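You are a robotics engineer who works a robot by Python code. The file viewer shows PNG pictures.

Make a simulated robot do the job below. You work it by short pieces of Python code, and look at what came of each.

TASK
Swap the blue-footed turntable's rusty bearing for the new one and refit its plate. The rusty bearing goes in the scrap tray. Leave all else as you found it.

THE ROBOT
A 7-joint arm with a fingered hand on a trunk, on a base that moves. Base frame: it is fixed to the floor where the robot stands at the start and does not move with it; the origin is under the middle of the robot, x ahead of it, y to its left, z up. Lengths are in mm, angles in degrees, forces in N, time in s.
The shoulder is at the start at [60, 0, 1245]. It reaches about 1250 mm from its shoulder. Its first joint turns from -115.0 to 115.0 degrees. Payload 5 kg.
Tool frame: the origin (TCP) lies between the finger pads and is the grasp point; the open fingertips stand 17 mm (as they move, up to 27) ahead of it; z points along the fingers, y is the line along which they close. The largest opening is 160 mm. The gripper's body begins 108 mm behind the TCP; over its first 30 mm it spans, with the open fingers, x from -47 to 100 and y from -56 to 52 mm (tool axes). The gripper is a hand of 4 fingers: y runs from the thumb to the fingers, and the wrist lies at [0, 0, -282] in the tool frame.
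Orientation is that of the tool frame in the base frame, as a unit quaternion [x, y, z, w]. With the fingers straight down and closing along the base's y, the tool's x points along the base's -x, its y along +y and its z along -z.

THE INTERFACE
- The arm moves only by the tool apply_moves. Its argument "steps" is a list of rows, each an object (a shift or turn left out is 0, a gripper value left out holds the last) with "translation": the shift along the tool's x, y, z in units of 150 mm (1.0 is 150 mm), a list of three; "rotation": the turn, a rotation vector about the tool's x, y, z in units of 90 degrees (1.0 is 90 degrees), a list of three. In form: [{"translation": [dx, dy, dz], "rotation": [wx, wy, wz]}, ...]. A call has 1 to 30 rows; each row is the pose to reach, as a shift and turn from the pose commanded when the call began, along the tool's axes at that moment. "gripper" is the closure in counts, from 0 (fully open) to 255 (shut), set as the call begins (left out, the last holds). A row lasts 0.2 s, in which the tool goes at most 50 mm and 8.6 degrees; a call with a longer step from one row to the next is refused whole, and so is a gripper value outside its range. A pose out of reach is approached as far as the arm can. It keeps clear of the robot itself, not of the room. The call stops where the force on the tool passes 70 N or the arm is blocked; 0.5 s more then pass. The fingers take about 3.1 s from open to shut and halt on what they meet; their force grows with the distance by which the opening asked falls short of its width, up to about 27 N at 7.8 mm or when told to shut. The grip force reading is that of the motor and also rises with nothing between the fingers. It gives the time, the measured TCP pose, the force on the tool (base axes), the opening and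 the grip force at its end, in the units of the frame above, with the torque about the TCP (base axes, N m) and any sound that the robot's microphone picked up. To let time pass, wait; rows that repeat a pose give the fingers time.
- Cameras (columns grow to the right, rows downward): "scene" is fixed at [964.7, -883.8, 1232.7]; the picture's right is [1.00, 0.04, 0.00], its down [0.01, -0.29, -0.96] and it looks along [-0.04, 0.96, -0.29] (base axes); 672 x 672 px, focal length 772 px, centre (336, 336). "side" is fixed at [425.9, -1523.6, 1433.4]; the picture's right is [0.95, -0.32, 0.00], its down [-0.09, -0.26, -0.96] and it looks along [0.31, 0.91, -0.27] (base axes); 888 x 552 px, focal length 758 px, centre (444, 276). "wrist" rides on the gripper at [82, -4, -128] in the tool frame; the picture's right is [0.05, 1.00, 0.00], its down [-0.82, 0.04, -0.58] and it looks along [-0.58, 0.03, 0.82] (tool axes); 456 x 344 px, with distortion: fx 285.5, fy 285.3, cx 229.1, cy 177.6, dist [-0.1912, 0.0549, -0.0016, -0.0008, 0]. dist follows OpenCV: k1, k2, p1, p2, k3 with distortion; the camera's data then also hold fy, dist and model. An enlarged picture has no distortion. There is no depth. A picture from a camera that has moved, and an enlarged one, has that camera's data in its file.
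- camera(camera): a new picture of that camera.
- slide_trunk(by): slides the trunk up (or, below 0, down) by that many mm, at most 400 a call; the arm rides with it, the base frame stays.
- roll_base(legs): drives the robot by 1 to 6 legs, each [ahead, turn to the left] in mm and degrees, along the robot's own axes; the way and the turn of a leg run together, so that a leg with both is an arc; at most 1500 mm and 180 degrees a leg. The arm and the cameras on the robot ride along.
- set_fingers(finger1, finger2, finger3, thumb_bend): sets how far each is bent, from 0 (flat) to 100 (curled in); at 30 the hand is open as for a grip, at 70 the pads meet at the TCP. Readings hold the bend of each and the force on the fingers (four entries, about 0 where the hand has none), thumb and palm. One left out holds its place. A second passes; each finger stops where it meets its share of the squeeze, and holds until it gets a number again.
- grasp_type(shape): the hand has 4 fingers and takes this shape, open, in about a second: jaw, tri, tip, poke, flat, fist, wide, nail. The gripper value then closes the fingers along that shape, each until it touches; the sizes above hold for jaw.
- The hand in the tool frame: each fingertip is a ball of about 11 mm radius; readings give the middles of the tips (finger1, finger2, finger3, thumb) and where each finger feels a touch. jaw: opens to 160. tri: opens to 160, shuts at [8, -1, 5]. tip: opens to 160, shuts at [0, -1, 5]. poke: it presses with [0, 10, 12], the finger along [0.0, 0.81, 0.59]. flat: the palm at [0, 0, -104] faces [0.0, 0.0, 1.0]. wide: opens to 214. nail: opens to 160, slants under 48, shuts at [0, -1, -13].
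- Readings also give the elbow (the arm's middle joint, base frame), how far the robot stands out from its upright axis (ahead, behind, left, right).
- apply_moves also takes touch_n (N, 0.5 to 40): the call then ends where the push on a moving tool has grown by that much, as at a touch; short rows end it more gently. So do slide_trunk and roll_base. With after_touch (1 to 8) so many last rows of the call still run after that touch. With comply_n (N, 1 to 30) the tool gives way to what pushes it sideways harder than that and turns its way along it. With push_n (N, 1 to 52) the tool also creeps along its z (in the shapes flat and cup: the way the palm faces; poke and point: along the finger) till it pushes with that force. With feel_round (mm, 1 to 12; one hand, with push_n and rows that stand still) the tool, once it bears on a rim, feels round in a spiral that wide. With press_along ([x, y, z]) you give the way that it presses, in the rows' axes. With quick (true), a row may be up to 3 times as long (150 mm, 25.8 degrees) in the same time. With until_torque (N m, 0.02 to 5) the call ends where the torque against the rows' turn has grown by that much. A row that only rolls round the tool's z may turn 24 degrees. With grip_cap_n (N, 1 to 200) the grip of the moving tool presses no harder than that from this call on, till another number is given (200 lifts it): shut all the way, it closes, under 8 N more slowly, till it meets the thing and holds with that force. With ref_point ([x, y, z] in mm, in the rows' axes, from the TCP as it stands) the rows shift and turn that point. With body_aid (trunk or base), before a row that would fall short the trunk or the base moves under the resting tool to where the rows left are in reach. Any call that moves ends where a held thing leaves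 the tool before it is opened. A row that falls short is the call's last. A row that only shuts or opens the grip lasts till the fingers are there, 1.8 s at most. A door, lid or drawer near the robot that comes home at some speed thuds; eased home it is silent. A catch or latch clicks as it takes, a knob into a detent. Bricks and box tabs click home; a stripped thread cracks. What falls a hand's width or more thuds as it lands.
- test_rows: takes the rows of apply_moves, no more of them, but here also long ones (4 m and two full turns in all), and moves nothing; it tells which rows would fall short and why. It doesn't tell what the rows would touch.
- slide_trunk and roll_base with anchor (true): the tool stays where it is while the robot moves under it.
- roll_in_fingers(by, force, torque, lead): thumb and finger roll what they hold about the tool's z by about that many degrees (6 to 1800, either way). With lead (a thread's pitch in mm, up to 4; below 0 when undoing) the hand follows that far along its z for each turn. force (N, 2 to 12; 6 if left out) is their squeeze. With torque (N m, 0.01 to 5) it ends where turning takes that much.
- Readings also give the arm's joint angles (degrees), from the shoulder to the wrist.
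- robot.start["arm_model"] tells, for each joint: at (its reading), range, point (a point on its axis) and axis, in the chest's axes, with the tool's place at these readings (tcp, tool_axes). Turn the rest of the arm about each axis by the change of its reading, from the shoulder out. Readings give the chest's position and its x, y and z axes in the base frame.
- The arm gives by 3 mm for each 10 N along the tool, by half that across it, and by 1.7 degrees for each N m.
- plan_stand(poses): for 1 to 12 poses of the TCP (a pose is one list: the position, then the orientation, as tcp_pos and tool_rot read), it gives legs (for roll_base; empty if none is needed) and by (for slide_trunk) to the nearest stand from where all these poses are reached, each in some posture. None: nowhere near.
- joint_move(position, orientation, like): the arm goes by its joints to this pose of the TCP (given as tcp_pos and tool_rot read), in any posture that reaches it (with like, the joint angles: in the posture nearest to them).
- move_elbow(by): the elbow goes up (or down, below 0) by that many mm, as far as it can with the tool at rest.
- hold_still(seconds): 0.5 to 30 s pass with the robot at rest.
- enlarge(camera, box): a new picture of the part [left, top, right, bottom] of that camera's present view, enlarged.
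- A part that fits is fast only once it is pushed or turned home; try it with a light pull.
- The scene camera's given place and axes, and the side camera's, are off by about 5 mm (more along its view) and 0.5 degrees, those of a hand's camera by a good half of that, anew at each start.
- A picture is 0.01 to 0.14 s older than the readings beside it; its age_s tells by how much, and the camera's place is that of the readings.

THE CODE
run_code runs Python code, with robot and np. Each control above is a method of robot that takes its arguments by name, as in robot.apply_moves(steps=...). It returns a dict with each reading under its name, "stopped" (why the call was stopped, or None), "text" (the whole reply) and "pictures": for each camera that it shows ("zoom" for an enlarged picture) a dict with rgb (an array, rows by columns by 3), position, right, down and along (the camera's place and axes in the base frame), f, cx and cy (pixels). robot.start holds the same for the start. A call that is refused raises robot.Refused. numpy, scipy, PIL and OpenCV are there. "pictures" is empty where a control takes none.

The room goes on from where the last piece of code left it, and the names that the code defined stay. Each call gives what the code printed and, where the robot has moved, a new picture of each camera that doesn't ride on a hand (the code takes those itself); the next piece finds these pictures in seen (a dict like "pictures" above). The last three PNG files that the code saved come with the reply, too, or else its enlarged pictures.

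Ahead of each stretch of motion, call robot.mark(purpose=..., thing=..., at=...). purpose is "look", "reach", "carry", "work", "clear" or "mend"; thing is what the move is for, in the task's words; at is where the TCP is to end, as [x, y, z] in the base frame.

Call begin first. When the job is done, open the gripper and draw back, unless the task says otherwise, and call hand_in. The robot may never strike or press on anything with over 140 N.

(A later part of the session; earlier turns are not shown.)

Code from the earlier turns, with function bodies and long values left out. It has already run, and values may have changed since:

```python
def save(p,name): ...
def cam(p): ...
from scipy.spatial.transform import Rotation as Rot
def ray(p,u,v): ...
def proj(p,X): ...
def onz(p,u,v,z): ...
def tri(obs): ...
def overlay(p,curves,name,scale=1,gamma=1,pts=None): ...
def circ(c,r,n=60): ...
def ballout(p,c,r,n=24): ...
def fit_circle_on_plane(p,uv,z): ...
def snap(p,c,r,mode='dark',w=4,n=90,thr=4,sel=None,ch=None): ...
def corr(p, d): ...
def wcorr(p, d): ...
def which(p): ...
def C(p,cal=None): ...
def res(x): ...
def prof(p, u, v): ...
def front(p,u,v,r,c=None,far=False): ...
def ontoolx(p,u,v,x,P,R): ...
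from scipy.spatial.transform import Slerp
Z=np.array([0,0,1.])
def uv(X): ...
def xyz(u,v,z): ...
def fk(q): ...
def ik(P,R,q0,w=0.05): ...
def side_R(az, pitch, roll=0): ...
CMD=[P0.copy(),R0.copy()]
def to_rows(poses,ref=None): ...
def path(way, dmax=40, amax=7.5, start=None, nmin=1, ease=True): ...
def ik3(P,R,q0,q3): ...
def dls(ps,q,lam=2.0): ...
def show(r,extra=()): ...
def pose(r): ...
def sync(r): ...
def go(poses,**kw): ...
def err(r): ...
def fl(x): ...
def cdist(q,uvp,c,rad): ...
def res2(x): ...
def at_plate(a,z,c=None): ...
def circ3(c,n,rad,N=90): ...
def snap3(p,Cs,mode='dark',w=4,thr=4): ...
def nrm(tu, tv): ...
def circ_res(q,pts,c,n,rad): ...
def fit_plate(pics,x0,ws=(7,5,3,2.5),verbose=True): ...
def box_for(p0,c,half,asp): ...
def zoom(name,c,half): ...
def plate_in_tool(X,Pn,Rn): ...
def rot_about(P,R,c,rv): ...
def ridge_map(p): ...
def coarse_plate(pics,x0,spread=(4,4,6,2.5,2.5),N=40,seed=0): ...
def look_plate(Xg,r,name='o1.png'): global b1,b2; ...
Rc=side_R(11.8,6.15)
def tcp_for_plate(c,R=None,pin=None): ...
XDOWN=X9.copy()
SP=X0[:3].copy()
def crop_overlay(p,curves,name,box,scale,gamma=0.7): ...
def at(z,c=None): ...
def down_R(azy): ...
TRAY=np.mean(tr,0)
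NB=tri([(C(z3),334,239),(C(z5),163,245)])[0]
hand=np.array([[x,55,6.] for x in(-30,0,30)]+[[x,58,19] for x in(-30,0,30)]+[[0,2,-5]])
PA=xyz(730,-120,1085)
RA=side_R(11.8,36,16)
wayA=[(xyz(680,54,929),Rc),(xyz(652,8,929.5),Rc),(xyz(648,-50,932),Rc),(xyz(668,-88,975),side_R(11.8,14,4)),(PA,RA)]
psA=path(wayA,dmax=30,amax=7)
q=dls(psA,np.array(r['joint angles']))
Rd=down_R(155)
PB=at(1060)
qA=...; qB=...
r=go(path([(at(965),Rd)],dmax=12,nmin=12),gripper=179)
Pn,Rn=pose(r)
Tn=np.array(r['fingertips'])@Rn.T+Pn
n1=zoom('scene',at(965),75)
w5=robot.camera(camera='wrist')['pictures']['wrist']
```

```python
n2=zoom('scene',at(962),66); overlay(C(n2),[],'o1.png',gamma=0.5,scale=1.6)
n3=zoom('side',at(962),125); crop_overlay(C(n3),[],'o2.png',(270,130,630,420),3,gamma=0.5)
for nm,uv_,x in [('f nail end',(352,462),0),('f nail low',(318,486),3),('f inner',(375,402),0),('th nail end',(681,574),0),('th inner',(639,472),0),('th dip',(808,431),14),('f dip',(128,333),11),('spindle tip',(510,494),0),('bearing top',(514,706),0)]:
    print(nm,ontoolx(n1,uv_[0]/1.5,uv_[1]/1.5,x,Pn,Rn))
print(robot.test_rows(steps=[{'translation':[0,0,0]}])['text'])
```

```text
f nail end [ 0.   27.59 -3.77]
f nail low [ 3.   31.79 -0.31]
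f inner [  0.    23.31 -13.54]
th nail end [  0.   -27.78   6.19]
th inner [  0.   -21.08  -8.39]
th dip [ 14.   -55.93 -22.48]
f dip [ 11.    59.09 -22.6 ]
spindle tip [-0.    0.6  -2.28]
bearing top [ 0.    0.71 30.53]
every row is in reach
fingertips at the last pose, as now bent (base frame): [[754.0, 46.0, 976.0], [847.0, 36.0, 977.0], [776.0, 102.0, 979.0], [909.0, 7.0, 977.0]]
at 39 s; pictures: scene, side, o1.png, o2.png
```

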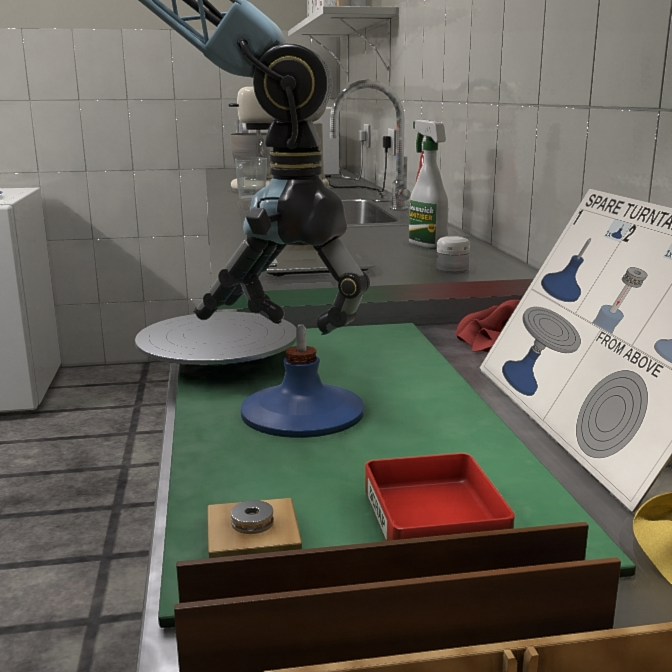

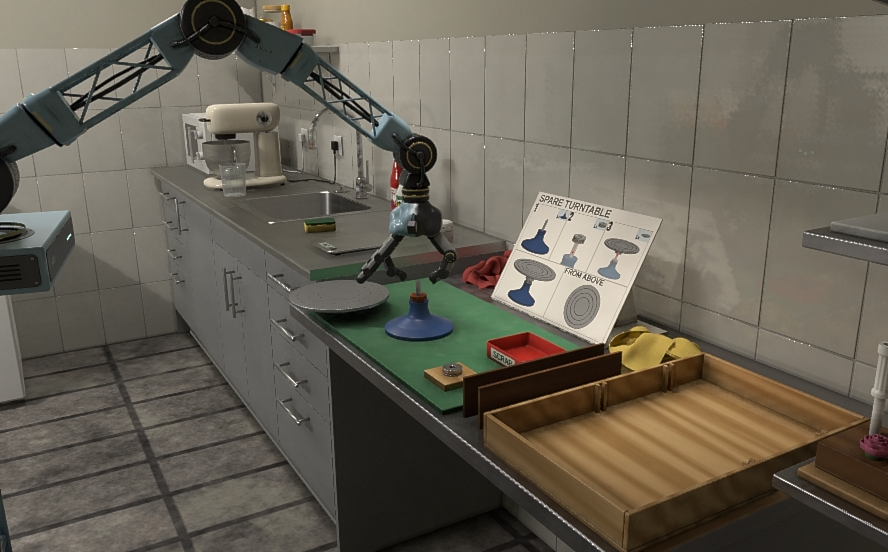

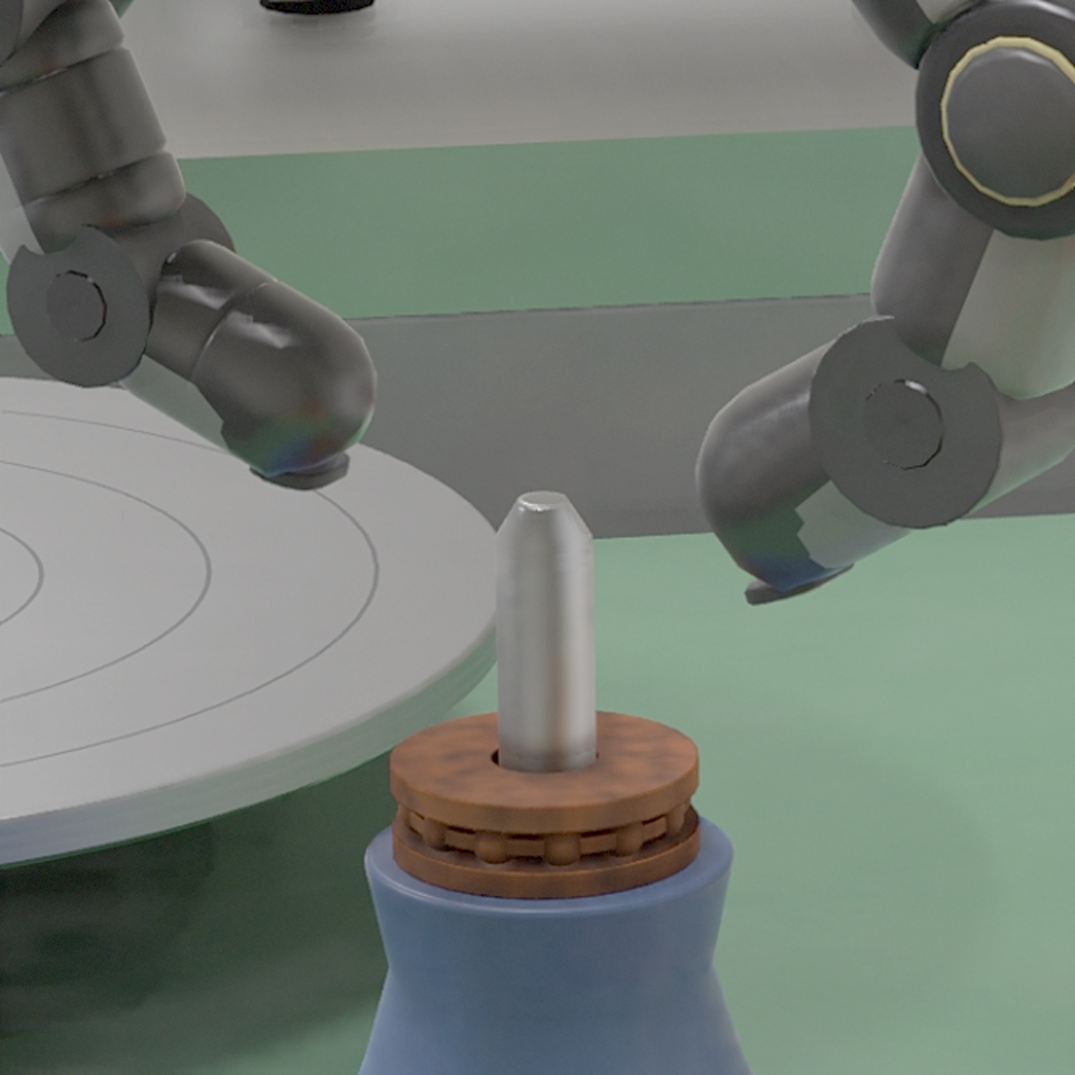

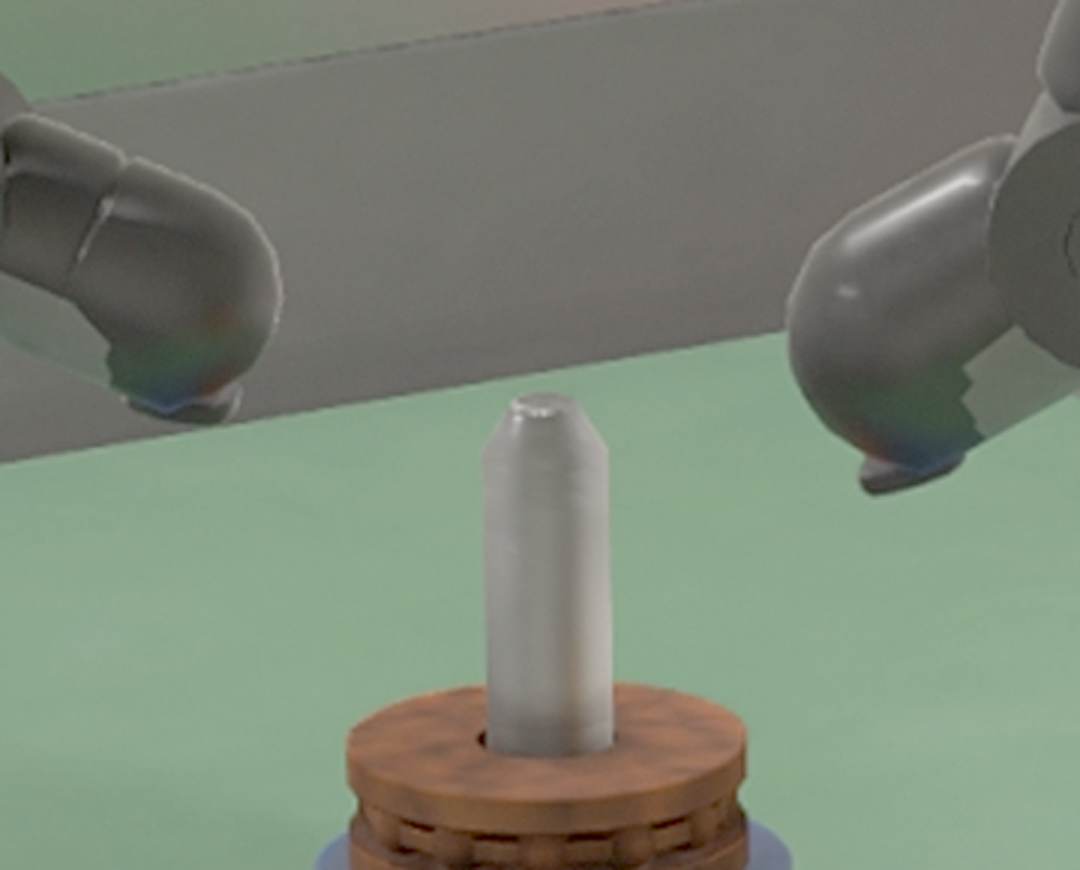

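```python
robot.mark(purpose='reach',thing="rusty bearing",at=fl(at(921.8)))
r=go([(at(z),Rd) for z in (955,943,933,926,923,921.8)]); show(r); print(err(r))
if r['stopped'] is None and max(r['finger forces'])<1:
    r=go([(at(921.8),Rd)],gripper=255,grip_cap_n=10); show(r)
n2=zoom('scene',at(940),66); overlay(C(n2),[],'o1.png',gamma=0.5,scale=1.5)
w6=robot.camera(camera='wrist')['pictures']['wrist']; overlay(C(w6),[],'o2.png',gamma=0.6,scale=2.5)
```

```text
stopped None
time 41.1
tcp_pos [875.7, 23.2, 922.6]
tool_rot [-0.538, 0.843, -0.002, 0.0]
wrist_force [0.5, -0.5, 0.8]
wrist_torque [0.03, 0.02, 0.01]
grip_width 48.4
grasp_force 0.1
bend [1.0, 62.0, 1.0, 45.0]
finger forces [0.1, 0.0, 0.0, 0.1, 0.0, 0.1]
fingertips [[31.0, 124.8, -14.6], [-0.3, 34.6, -11.8], [-29.2, 125.4, -14.7], [0.2, -37.3, -14.0]]
joint angles [-5.3, 57.3, -6.4, 74.6, 7.0, 48.4, -157.9]
+ joints allow a turn about the tool's z of [360.0, -50.0]
(array([-0.33,  1.03,  0.8 ]), array([-0.19, -0.12,  0.09]))
stopped None
time 42.6
tcp_pos [875.8, 23.2, 922.2]
tool_rot [-0.538, 0.843, -0.002, 0.0]
wrist_force [0.2, 0.6, -0.4]
wrist_torque [0.01, 0.02, -0.03]
grip_width 31.2
grasp_force 9.8
bend [10.0, 68.0, 10.0, 51.0]
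finger forces [0.0, 8.1, 0.0, 0.1, 8.1, 0.0]
fingertips [[29.4, 114.4, -6.8], [0.1, 25.2, -11.6], [-30.3, 115.1, -6.3], [-0.8, -30.1, -14.4]]
joint angles [-5.3, 57.3, -6.4, 74.6, 7.0, 48.4, -157.9]
+ mean force [-0.05, 0.16, 0.01]
+ touch [None, [0.5, 16.9, -12.2], None, [0.1, -20.0, -13.2]]
+ joints allow a turn about the tool's z of [360.0, -50.0]
at 43 s; pictures: scene, side, o1.png, o2.png
```

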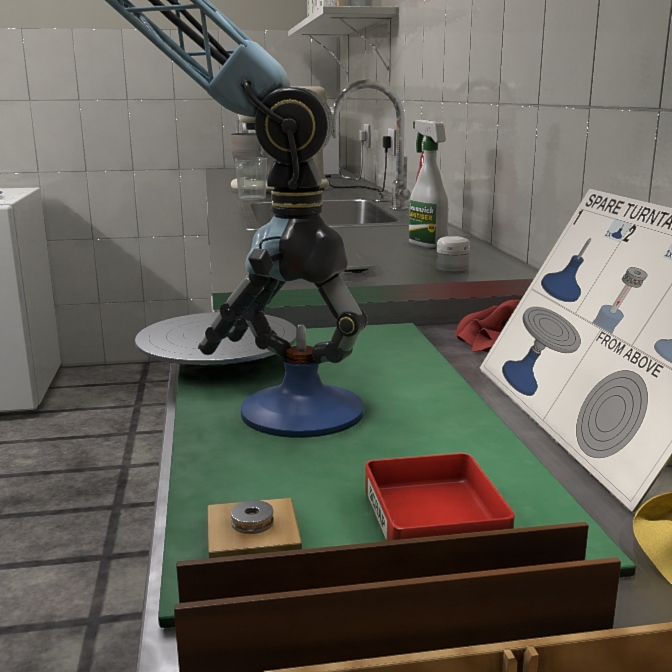

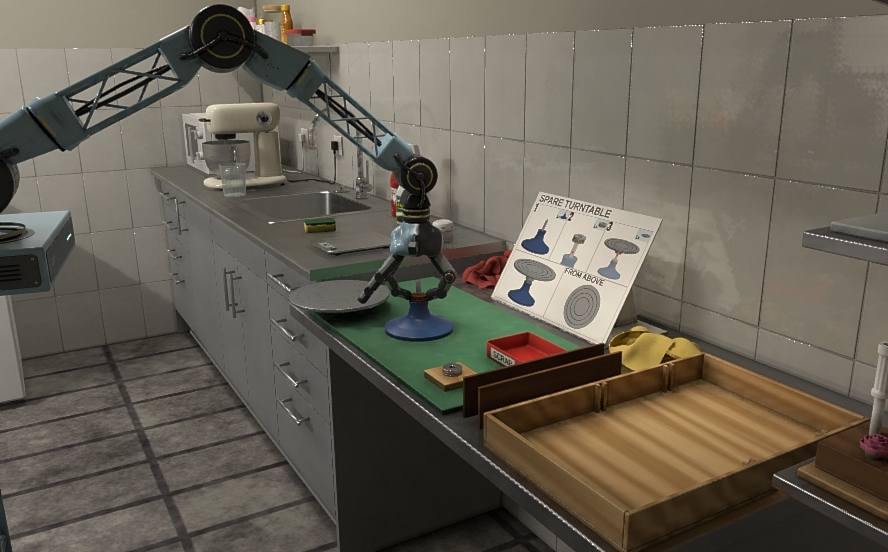

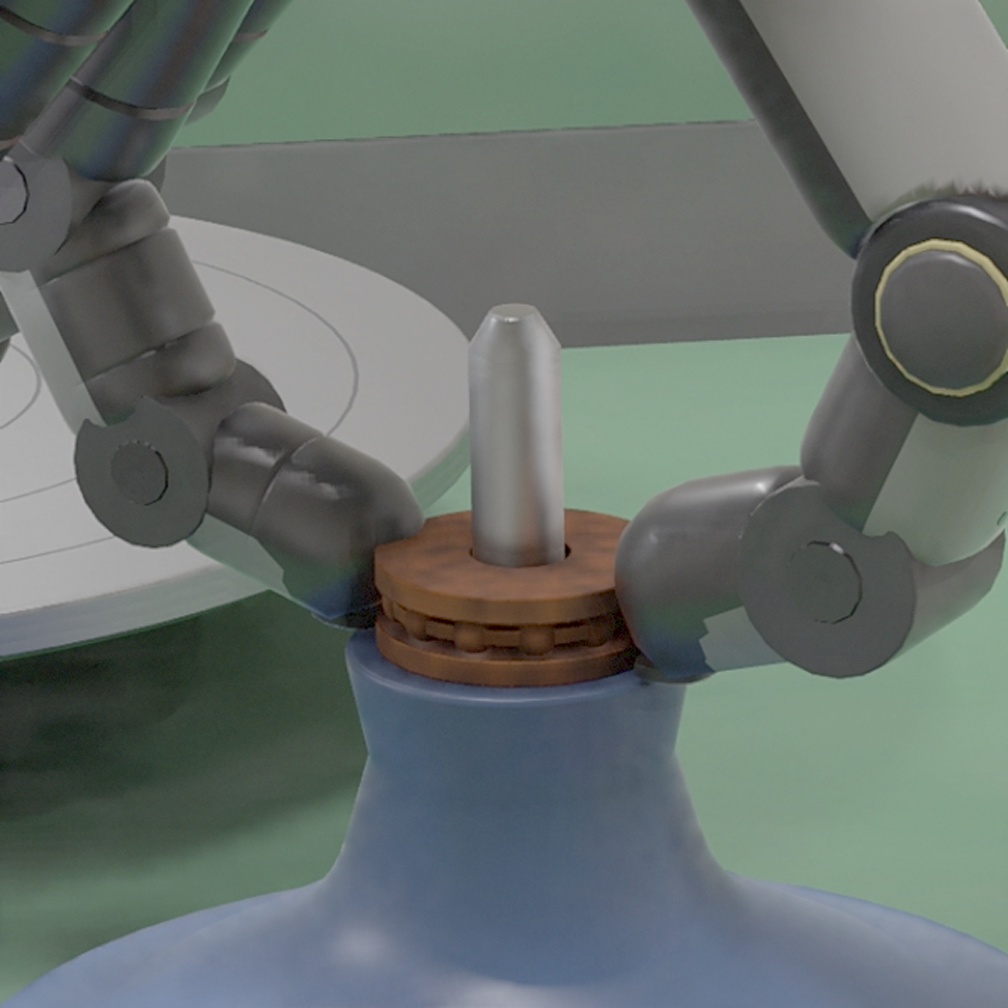

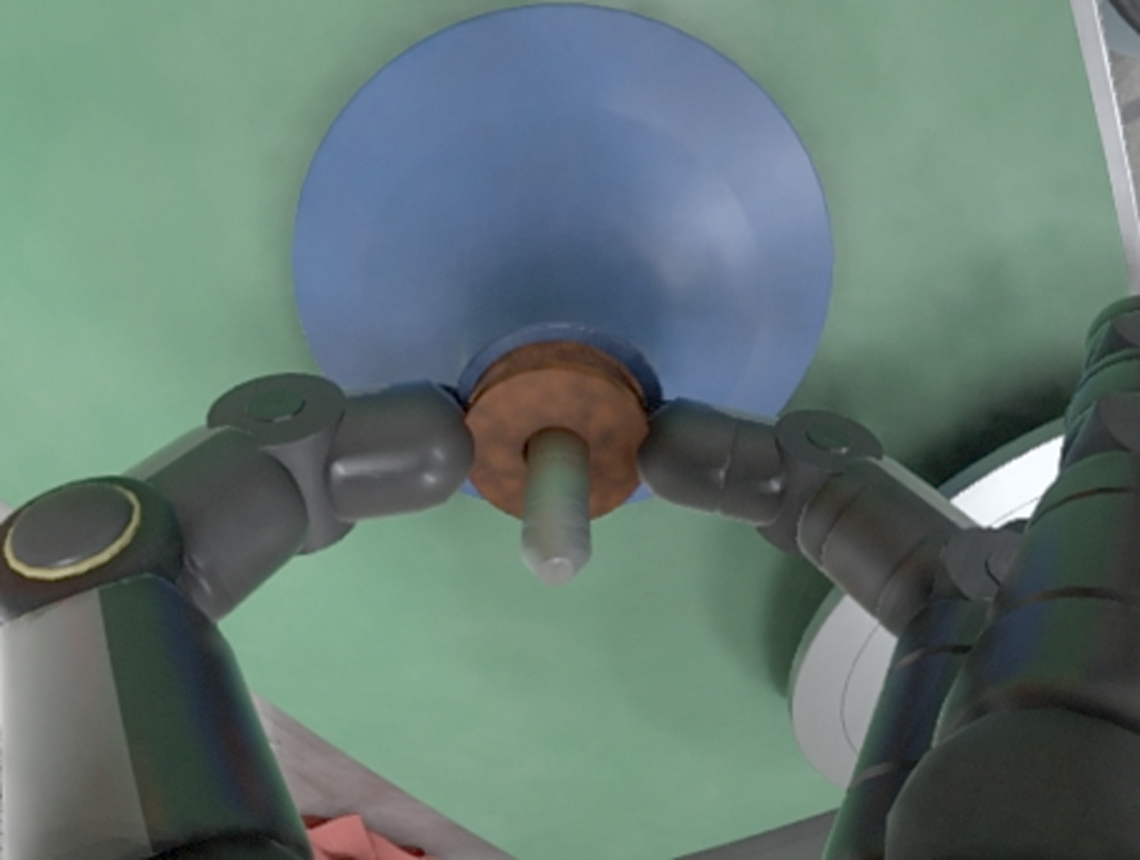

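```python
PGRIP_OLD=pose(r)
robot.mark(purpose='carry',thing="rusty bearing",at=fl(at(980)))
r=go([(at(921.8+t),Rd) for t in (3,8,16,24,32,40,48,56)],touch_n=6); show(r); print(err(r))
n2=zoom('scene',at(975),66); overlay(C(n2),[],'o1.png',gamma=0.5,scale=1.5)
w7=robot.camera(camera='wrist')['pictures']['wrist']; overlay(C(w7),[],'o2.png',gamma=0.6,scale=2.5)
```

```text
stopped None
time 45.3
tcp_pos [876.0, 22.9, 978.4]
tool_rot [-0.538, 0.843, -0.002, 0.0]
wrist_force [-0.1, -0.5, -0.7]
wrist_torque [-0.03, 0.01, 0.02]
grip_width 30.4
grasp_force 9.5
bend [27.0, 68.0, 25.0, 51.0]
finger forces [0.0, 8.3, 0.0, 0.0, 8.3, 0.0]
fingertips [[29.0, 95.2, 3.7], [0.1, 25.2, -11.6], [-29.5, 97.0, 3.8], [-0.8, -30.1, -14.4]]
joint angles [-5.2, 53.2, -6.0, 74.7, 5.9, 52.2, -157.2]
+ touch [None, [0.0, 16.8, -12.0], None, [-1.0, -19.8, -13.6]]
+ joints allow a turn about the tool's z of [360.0, -50.0]
(array([-0.03,  0.73,  0.6 ]), array([-0.19, -0.12,  0.09]))
at 45 s; pictures: scene, side, o1.png, o2.png
```

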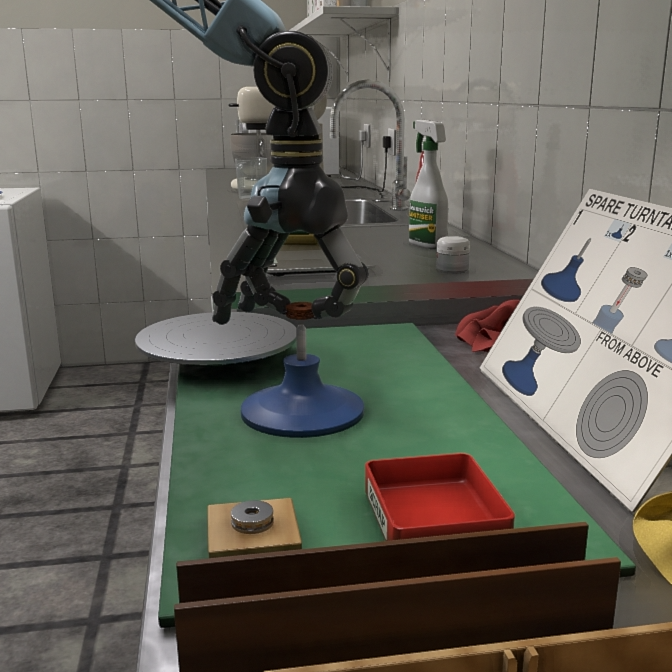

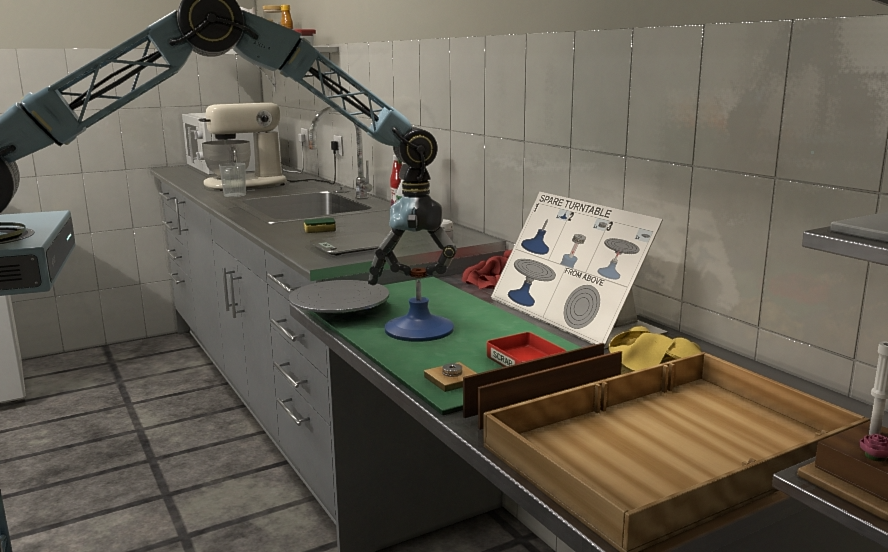

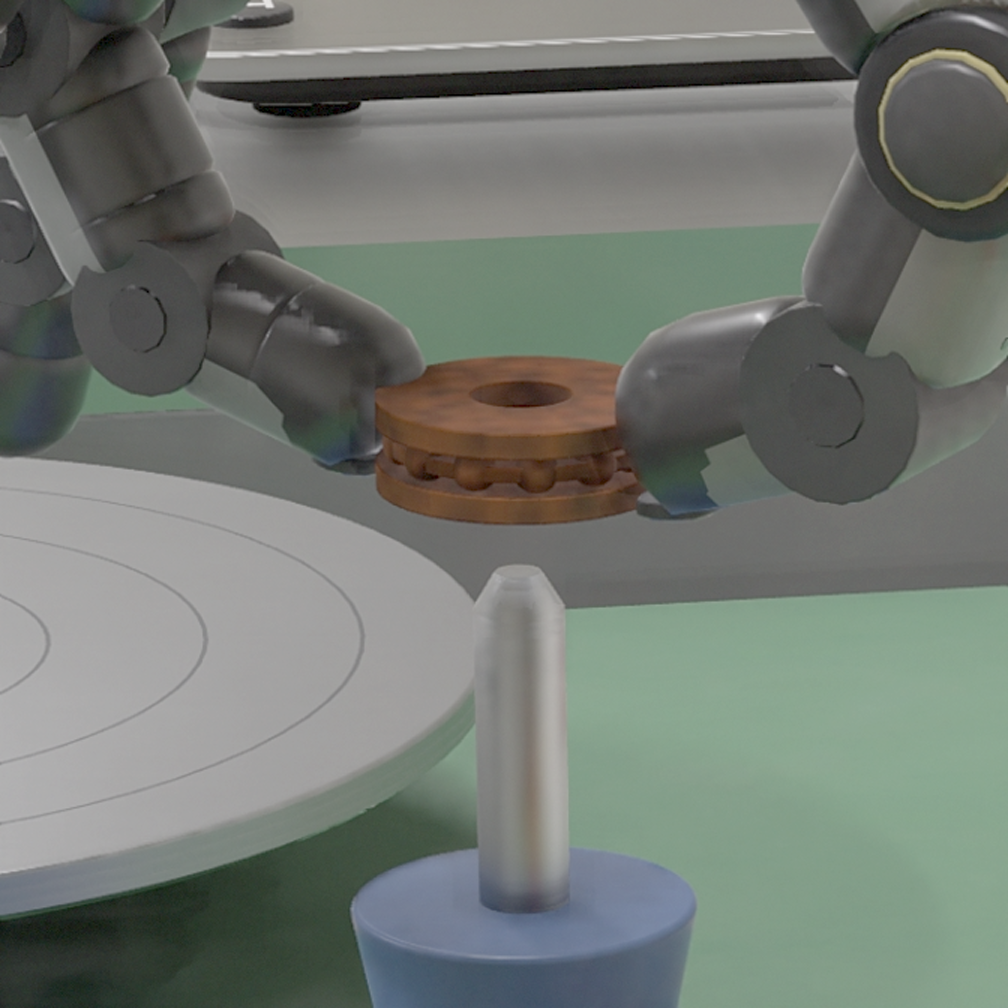

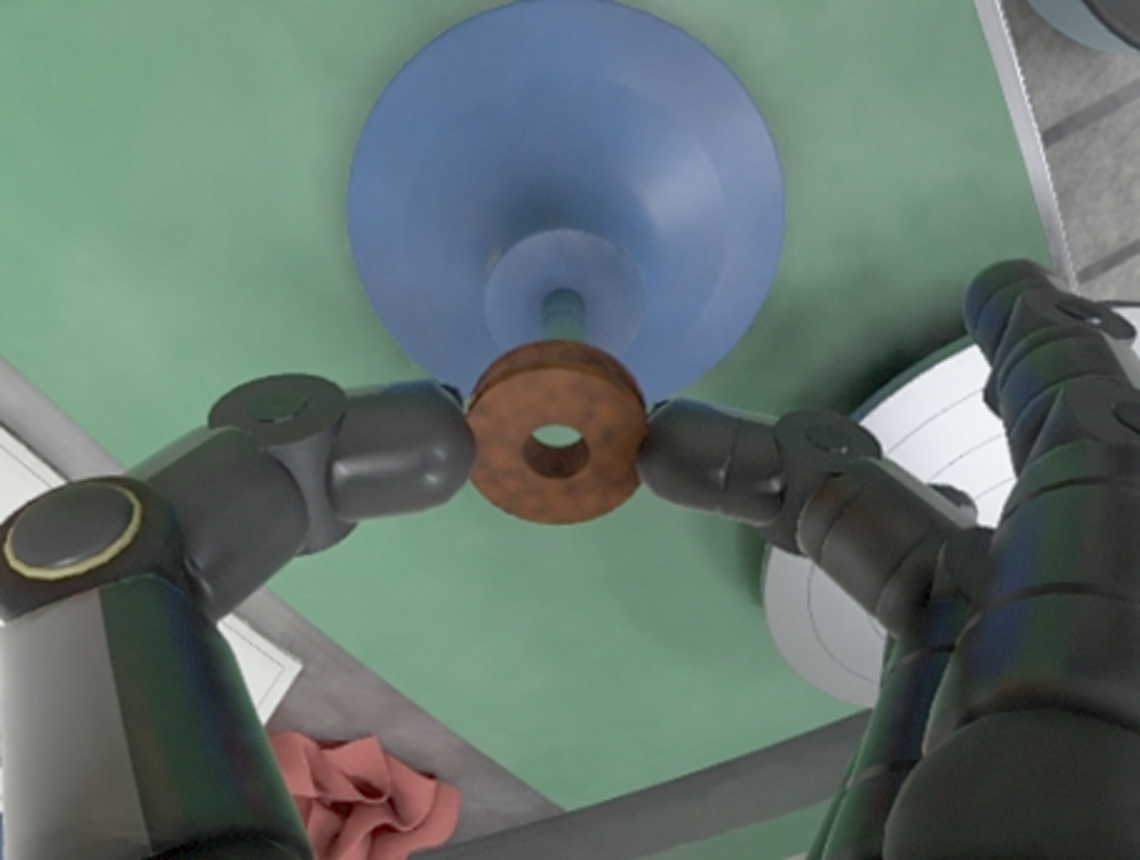

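```python
Pn,Rn=pose(r); PUP_OLD=(Pn,Rn); n_old=n2; w_old=w7
J={}
for nm,uv_,x in [('fdip',(138,319),11),('fpip',(10,230),12),('tj3',(826,405),14),('tj2',(940,128),15),('bear',(521,394),0)]:
    J[nm]=ontoolx(n2,uv_[0]/1.5,uv_[1]/1.5,x,Pn,Rn); print(nm,J[nm])
def hand_spheres(op=0,spare=(90,6)):
    S=[]
    def seg(a,b,ra,rb):
        for t in np.linspace(0,1,6): S.append((*(np.array(a)*(1-t)+np.array(b)*t),ra*(1-t)+rb*t))
    f=[(0,25+op,-12),(0,J['fdip'][1]+op,J['fdip'][2]),(0,J['fpip'][1]+op*.5,J['fpip'][2])]
    t=[(0,-30-op,-14),(0,J['tj3'][1]-op,J['tj3'][2]),(0,J['tj2'][1]-op*.5,J['tj2'][2])]
    seg(f[0],f[1],11,13);seg(f[1],f[2],13,14);seg(t[0],t[1],13,15);seg(t[1],t[2],15,17)
    for x in(-30,30): seg((x,*spare),(x,spare[0]-4,-17),12,13); seg((x,spare[0]-4,-17),(x,72,-56),13,13)
    return np.array(S)
TR_U=(897,1006); TR_V=(-498,-371)
rim=np.array([xyz(u_,v_,z_) for z_ in (887,877,867) for u_,v_ in [(a,b) for a in np.linspace(*TR_U,40) for b in (TR_V[0]+1.5,TR_V[1]-1.5)]+[(a,b) for b in np.linspace(*TR_V,40) for a in (TR_U[0]+1.5,TR_U[1]-1.5)]])
def clear(P,R,S):
    W=S[:,:3]@R.T+P; d=np.linalg.norm(W[:,None]-rim[None],axis=2).min(1)-S[:,3]-1.5; return round(d.min(),1),round((W[:,2]-S[:,3]).min()-853,1)
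def lean(R,deg,az=-13.5):
    a=np.radians(az); ax=np.array([np.sin(a),-np.cos(a),0]); return Rot.from_rotvec(np.radians(deg)*ax).as_matrix()@R
for azy in (155,143,125,102):
  for ln in (0,4):
    for z_ in (882,877,872):
        R=lean(down_R(azy),ln); P=xyz(949,-433,z_)
        print(azy,ln,z_,clear(P,R,hand_spheres(0)),clear(P,R,hand_spheres(8)),ik3(P,R,qB,-5)[0][[3,6]])
```

```text
fdip [ 11.    49.41 -19.25]
fpip [ 12.    67.98 -29.33]
tj3 [ 14.   -52.29 -20.4 ]
tj2 [ 15.   -68.56 -56.98]
bear [  0.    -1.08 -12.44]
155 0 882 (np.float64(0.8), np.float64(11.0)) (np.float64(0.5), np.float64(11.0)) [  10.3  -168.97]
155 0 877 (np.float64(-0.9), np.float64(6.0)) (np.float64(-4.1), np.float64(6.0)) [  10.3  -168.97]
155 0 872 (np.float64(-5.1), np.float64(1.0)) (np.float64(-8.1), np.float64(1.0)) [  10.3  -168.97]
155 4 882 (np.float64(-0.4), np.float64(4.4)) (np.float64(-3.6), np.float64(4.4)) [  10.3  -168.97]
155 4 877 (np.float64(-4.8), np.float64(-0.6)) (np.float64(-8.1), np.float64(-0.6)) [  10.3  -168.97]
155 4 872 (np.float64(-9.1), np.float64(-5.6)) (np.float64(-12.3), np.float64(-5.6)) [  10.3  -168.97]
143 0 882 (np.float64(7.6), np.float64(11.0)) (np.float64(4.6), np.float64(11.0)) [  10.3  -156.97]
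143 0 877 (np.float64(3.5), np.float64(6.0)) (np.float64(0.9), np.float64(6.0)) [  10.3  -156.97]
143 0 872 (np.float64(-0.5), np.float64(1.0)) (np.float64(-2.7), np.float64(1.0)) [  10.3  -156.97]
143 4 882 (np.float64(3.7), np.float64(4.4)) (np.float64(0.9), np.float64(4.4)) [  10.3  -156.97]
143 4 877 (np.float64(-0.6), np.float64(-0.6)) (np.float64(-3.0), np.float64(-0.6)) [  10.3  -156.97]
143 4 872 (np.float64(-4.8), np.float64(-5.6)) (np.float64(-6.8), np.float64(-5.6)) [  10.3  -156.97]
125 0 882 (np.float64(-0.8), np.float64(11.0)) (np.float64(-0.8), np.float64(11.0)) [  10.3  -138.97]
125 0 877 (np.float64(-1.8), np.float64(6.0)) (np.float64(-3.3), np.float64(6.0)) [  10.3  -138.97]
125 0 872 (np.float64(-3.7), np.float64(1.0)) (np.float64(-6.8), np.float64(1.0)) [  10.3  -138.97]
125 4 882 (np.float64(-1.3), np.float64(4.9)) (np.float64(-1.3), np.float64(4.9)) [  10.3  -138.97]
125 4 877 (np.float64(-2.3), np.float64(-0.1)) (np.float64(-5.4), np.float64(-0.1)) [  10.3  -138.97]
125 4 872 (np.float64(-6.8), np.float64(-5.1)) (np.float64(-9.7), np.float64(-5.1)) [  10.3  -138.97]
102 0 882 (np.float64(2.6), np.float64(11.0)) (np.float64(-0.7), np.float64(11.0)) [  10.3  -115.97]
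102 0 877 (np.float64(-1.2), np.float64(6.0)) (np.float64(-5.6), np.float64(6.0)) [  10.3  -115.97]
102 0 872 (np.float64(-5.8), np.float64(1.0)) (np.float64(-10.2), np.float64(1.0)) [  10.3  -115.97]
102 4 882 (np.float64(1.4), np.float64(6.4)) (np.float64(-1.8), np.float64(6.4)) [  10.3  -115.97]
102 4 877 (np.float64(-3.0), np.float64(1.4)) (np.float64(-6.6), np.float64(1.4)) [  10.3  -115.97]
102 4 872 (np.float64(-7.7), np.float64(-3.6)) (np.float64(-10.9), np.float64(-3.6)) [  10.3  -115.97]
at 45 s; pictures: none, as the robot has not moved
```

```python
best=[]
for azy in (50,56,62,68,75):
  for ln in (11,):
    R=lean(down_R(azy),ln)
    for z_ in (880,876,872):
        c=[(min(clear(xyz(u_,v_,z_),R,hand_spheres(0))[0],clear(xyz(u_,v_,z_),R,hand_spheres(7))[0],clear(xyz(u_,v_,z_),R,hand_spheres(7,(110,-3)))[0]),u_,v_) for u_ in range(940,966,4) for v_ in range(-446,-418,4)]
        b=max(c); P=xyz(b[1],b[2],z_); q,e=ik3(P,R,np.array([12,75,-5,40,5,55,-80.]),-5)
        print(azy,ln,z_,b,clear(P,R,hand_spheres(0))[1],q[[3,6]],round(e,2))
```

```text
50 11 880 (np.float64(1.2), 964, -426) 11.6 [ 32.52 -64.34] 0.0
50 11 876 (np.float64(-2.6), 964, -422) 7.6 [ 33.29 -64.15] 0.0
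50 11 872 (np.float64(-5.8), 960, -422) 3.6 [ 35.14 -64.37] 0.0
56 11 880 (np.float64(1.8), 960, -430) 9.8 [ 33.71 -70.77] 0.0
56 11 876 (np.float64(-0.4), 960, -430) 5.8 [ 33.48 -70.76] 0.0
56 11 872 (np.float64(-3.5), 960, -430) 1.8 [ 33.24 -70.75] 0.0
62 11 880 (np.float64(4.4), 960, -430) 7.9 [ 33.71 -76.77] 0.0
62 11 876 (np.float64(1.5), 960, -430) 3.9 [ 33.48 -76.76] 0.0
62 11 872 (np.float64(-0.6), 956, -434) -0.1 [ 34.37 -77.18] 0.0
68 11 880 (np.float64(2.2), 964, -434) 6.0 [ 30.37 -82.71] 0.0
68 11 876 (np.float64(0.1), 964, -434) 2.0 [ 30.11 -82.7 ] 0.0
68 11 872 (np.float64(-2.5), 960, -434) -2.0 [ 32.22 -82.94] 0.0
75 11 880 (np.float64(0.5), 964, -434) 3.8 [ 30.38 -89.71] 0.0
75 11 876 (np.float64(-2.5), 964, -434) -0.2 [ 30.11 -89.7 ] 0.0
75 11 872 (np.float64(-5.8), 964, -434) -4.2 [ 29.84 -89.69] 0.0
at 45 s; pictures: none, as the robot has not moved
```

```python
Rt=lean(down_R(61),10); PT=xyz(958,-431,878)
def mid(Ra,Rb,t): return Slerp([0,1],Rot.from_matrix([Ra,Rb]))(t).as_matrix()
ps=path([(xyz(870,-185,1000),mid(Rd,Rt,.1)),(xyz(915,-310,995),mid(Rd,Rt,.58)),(xyz(953,-418,945),mid(Rd,Rt,.97)),(PT+Z*32,Rt)],dmax=30,amax=7.5)
print(len(ps))
for p,R in ps:
    S=hand_spheres(0); W=S[:,:3]@R.T+p; dz=np.maximum(W[:,2]-967,0); print(round((np.hypot(np.linalg.norm(W[:,:2]-SP[:2],axis=1),dz)-S[:,3]-6).min()),end=' ')
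t=robot.test_rows(steps=to_rows(ps+[(PT,Rt)])); print(t['text'])
if t['text'].startswith('every'):
    robot.mark(purpose='carry',thing="rusty bearing",at=fl(PT))
    r=go(ps); show(r,('elbow','chest position')); print(err(r))
    n2=zoom('scene',PT+Z*25,120); overlay(C(n2),[],'o1.png',gamma=0.6,scale=1.4)
    w8=robot.camera(camera='wrist')['pictures']['wrist']; overlay(C(w8),[rim[:160]],'o2.png',gamma=0.6,scale=2.5)
```

```text
16
21 30 32 18 18 20 28 44 66 93 122 150 176 196 203 206 every row is in reach
fingertips at the last pose, as now bent (base frame): [[1046.0, -129.0, 873.0], [1036.0, -204.0, 891.0], [1099.0, -156.0, 884.0], [1009.0, -252.0, 890.0]]
stopped None
time 48.9
tcp_pos [1026.8, -225.3, 909.8]
tool_rot [0.252, 0.964, 0.003, 0.088]
wrist_force [-0.1, -0.1, -0.8]
wrist_torque [-0.04, 0.01, -0.04]
grip_width 30.4
grasp_force 10.0
bend [27.0, 68.0, 25.0, 51.0]
finger forces [0.1, 8.3, 0.0, 0.0, 8.2, 0.0]
fingertips [[29.0, 95.2, 3.7], [0.1, 25.2, -11.6], [-29.5, 97.0, 3.8], [-0.8, -30.1, -14.4]]
joint angles [6.9, 78.7, -23.5, 33.2, 26.0, 60.8, -81.7]
elbow [551.4, -79.2, 1302.7]
chest position [0.1, -0.9, 1242.4]
+ touch [None, [0.4, 17.4, -12.6], None, [-0.3, -19.7, -13.0]]
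+ joints allow a turn about the tool's z of [260.0, -100.0]
(array([ 0.91,  0.68, -0.2 ]), array([ 0.16, -0.14, -0.28]))
at 49 s; pictures: scene, side, o1.png, o2.png
```

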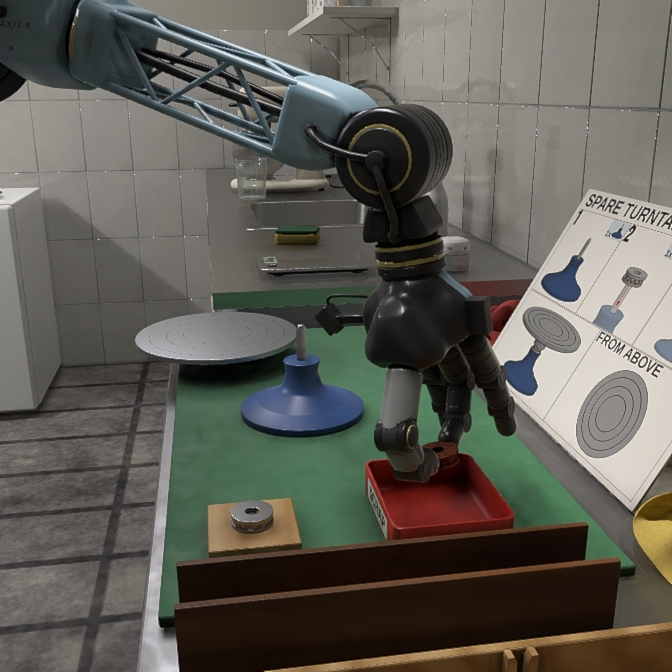

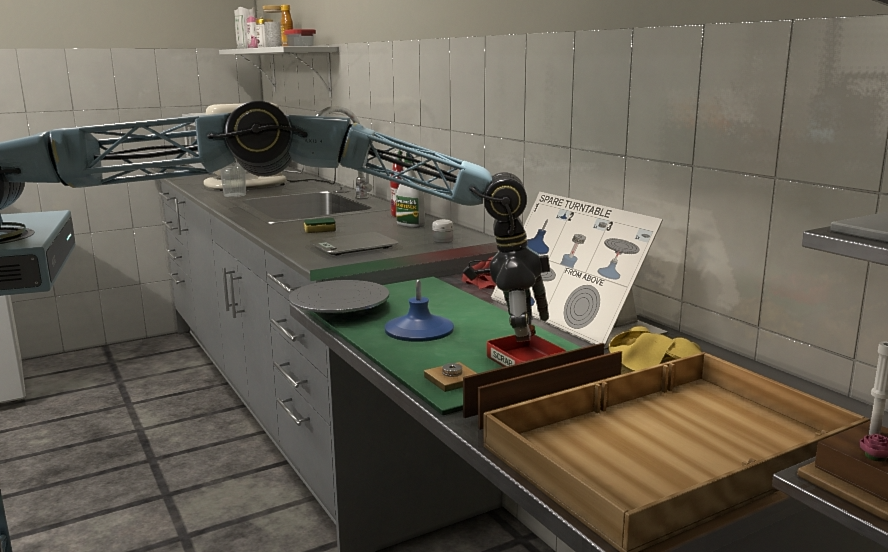

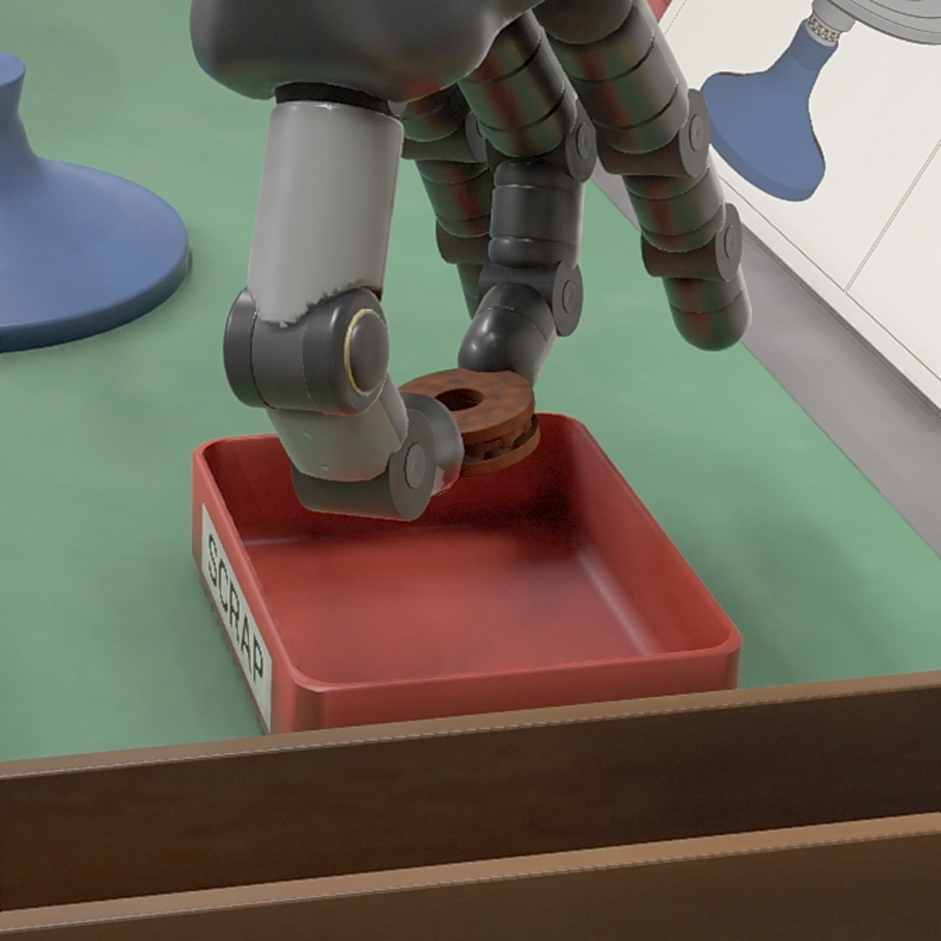

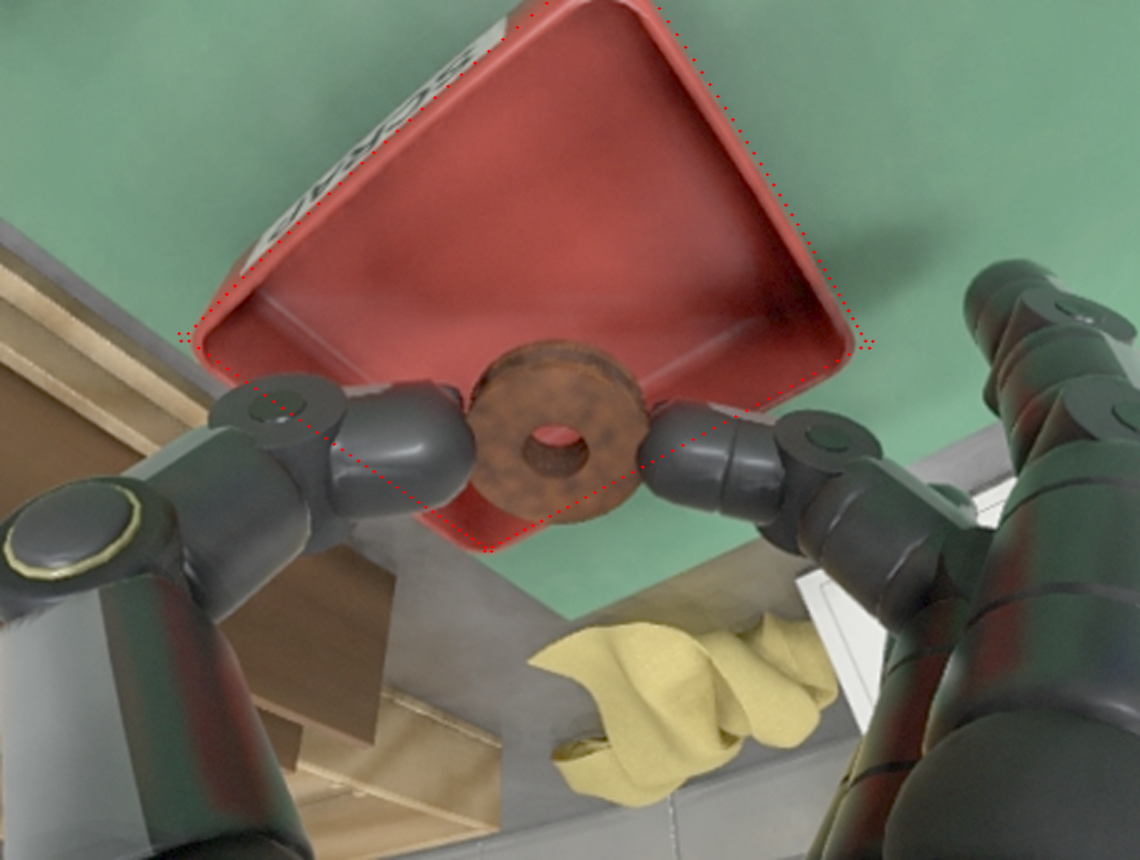

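```python
PT=xyz(957,-432,877)
r=go([(PT+Z*t,Rt) for t in (24,15,8,3,0)],touch_n=3); show(r)
robot.mark(purpose='clear',thing="rusty bearing",at=fl(CMD[0]))
r=go([(CMD[0].copy(),CMD[1].copy())],gripper=180); print(r['text'])
n2=zoom('scene',PT+Z*10,120); overlay(C(n2),[],'o1.png',gamma=0.6,scale=1.4)
w8=robot.camera(camera='wrist')['pictures']['wrist']; overlay(C(w8),[],'o2.png',gamma=0.6,scale=2.5)
```

```text
stopped None
time 50.8
tcp_pos [1026.6, -227.0, 877.4]
tool_rot [0.251, 0.964, 0.002, 0.089]
wrist_force [-0.6, -0.6, -1.4]
wrist_torque [0.02, -0.01, 0.05]
grip_width 30.4
grasp_force 9.6
bend [27.0, 68.0, 25.0, 51.0]
finger forces [0.0, 8.3, 0.0, 0.1, 8.2, 0.0]
fingertips [[29.0, 95.2, 3.7], [0.1, 25.2, -11.6], [-29.5, 97.0, 3.8], [-0.8, -30.1, -14.4]]
joint angles [7.3, 81.0, -22.9, 32.4, 25.8, 59.1, -81.6]
+ touch [None, [-0.2, 17.0, -11.2], None, [0.8, -19.9, -12.9]]
+ joints allow a turn about the tool's z of [260.0, -100.0]
time: 52.3
tcp_pos: [1026.6, -226.8, 877.9]
tool_rot: [0.251, 0.964, 0.002, 0.089]
wrist_force: [-0.1, -0.5, 0.3]
mean force: [-0.1, -0.08, -0.22]
wrist_torque: [0.0, 0.01, 0.02]
grip_width: 48.2
grasp_force: 0.0
shape: nail
bend: [2.0, 62.0, 2.0, 45.0]
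finger forces: [0.0, 0.0, 0.0, 0.0, 0.0, 0.0]
fingertips: [[30.2, 124.2, -14.5], [-0.1, 34.1, -11.8], [-30.1, 123.8, -14.2], [0.3, -37.2, -13.8]]
joint angles: [7.3, 81.0, -22.9, 32.4, 25.8, 59.1, -81.6]
elbow: [551.0, -78.1, 1279.5]
joints allow a turn about the tool's z of: [260.0, -100.0]
trunk travel left (down, up): [-598.0, 392.0]
robot x, y, heading: [-2.0, -2.1, 0.1]
stands out: [1125.0, 310.0, 350.0, 350.0]
chest position: [-0.0, -0.8, 1242.4]
chest axes: [[1.0, 0.0, -0.0002], [0.0, 1.0, 0.0], [0.0002, 0.0, 1.0]]
at 52 s; pictures: scene, side, o1.png, o2.png
```

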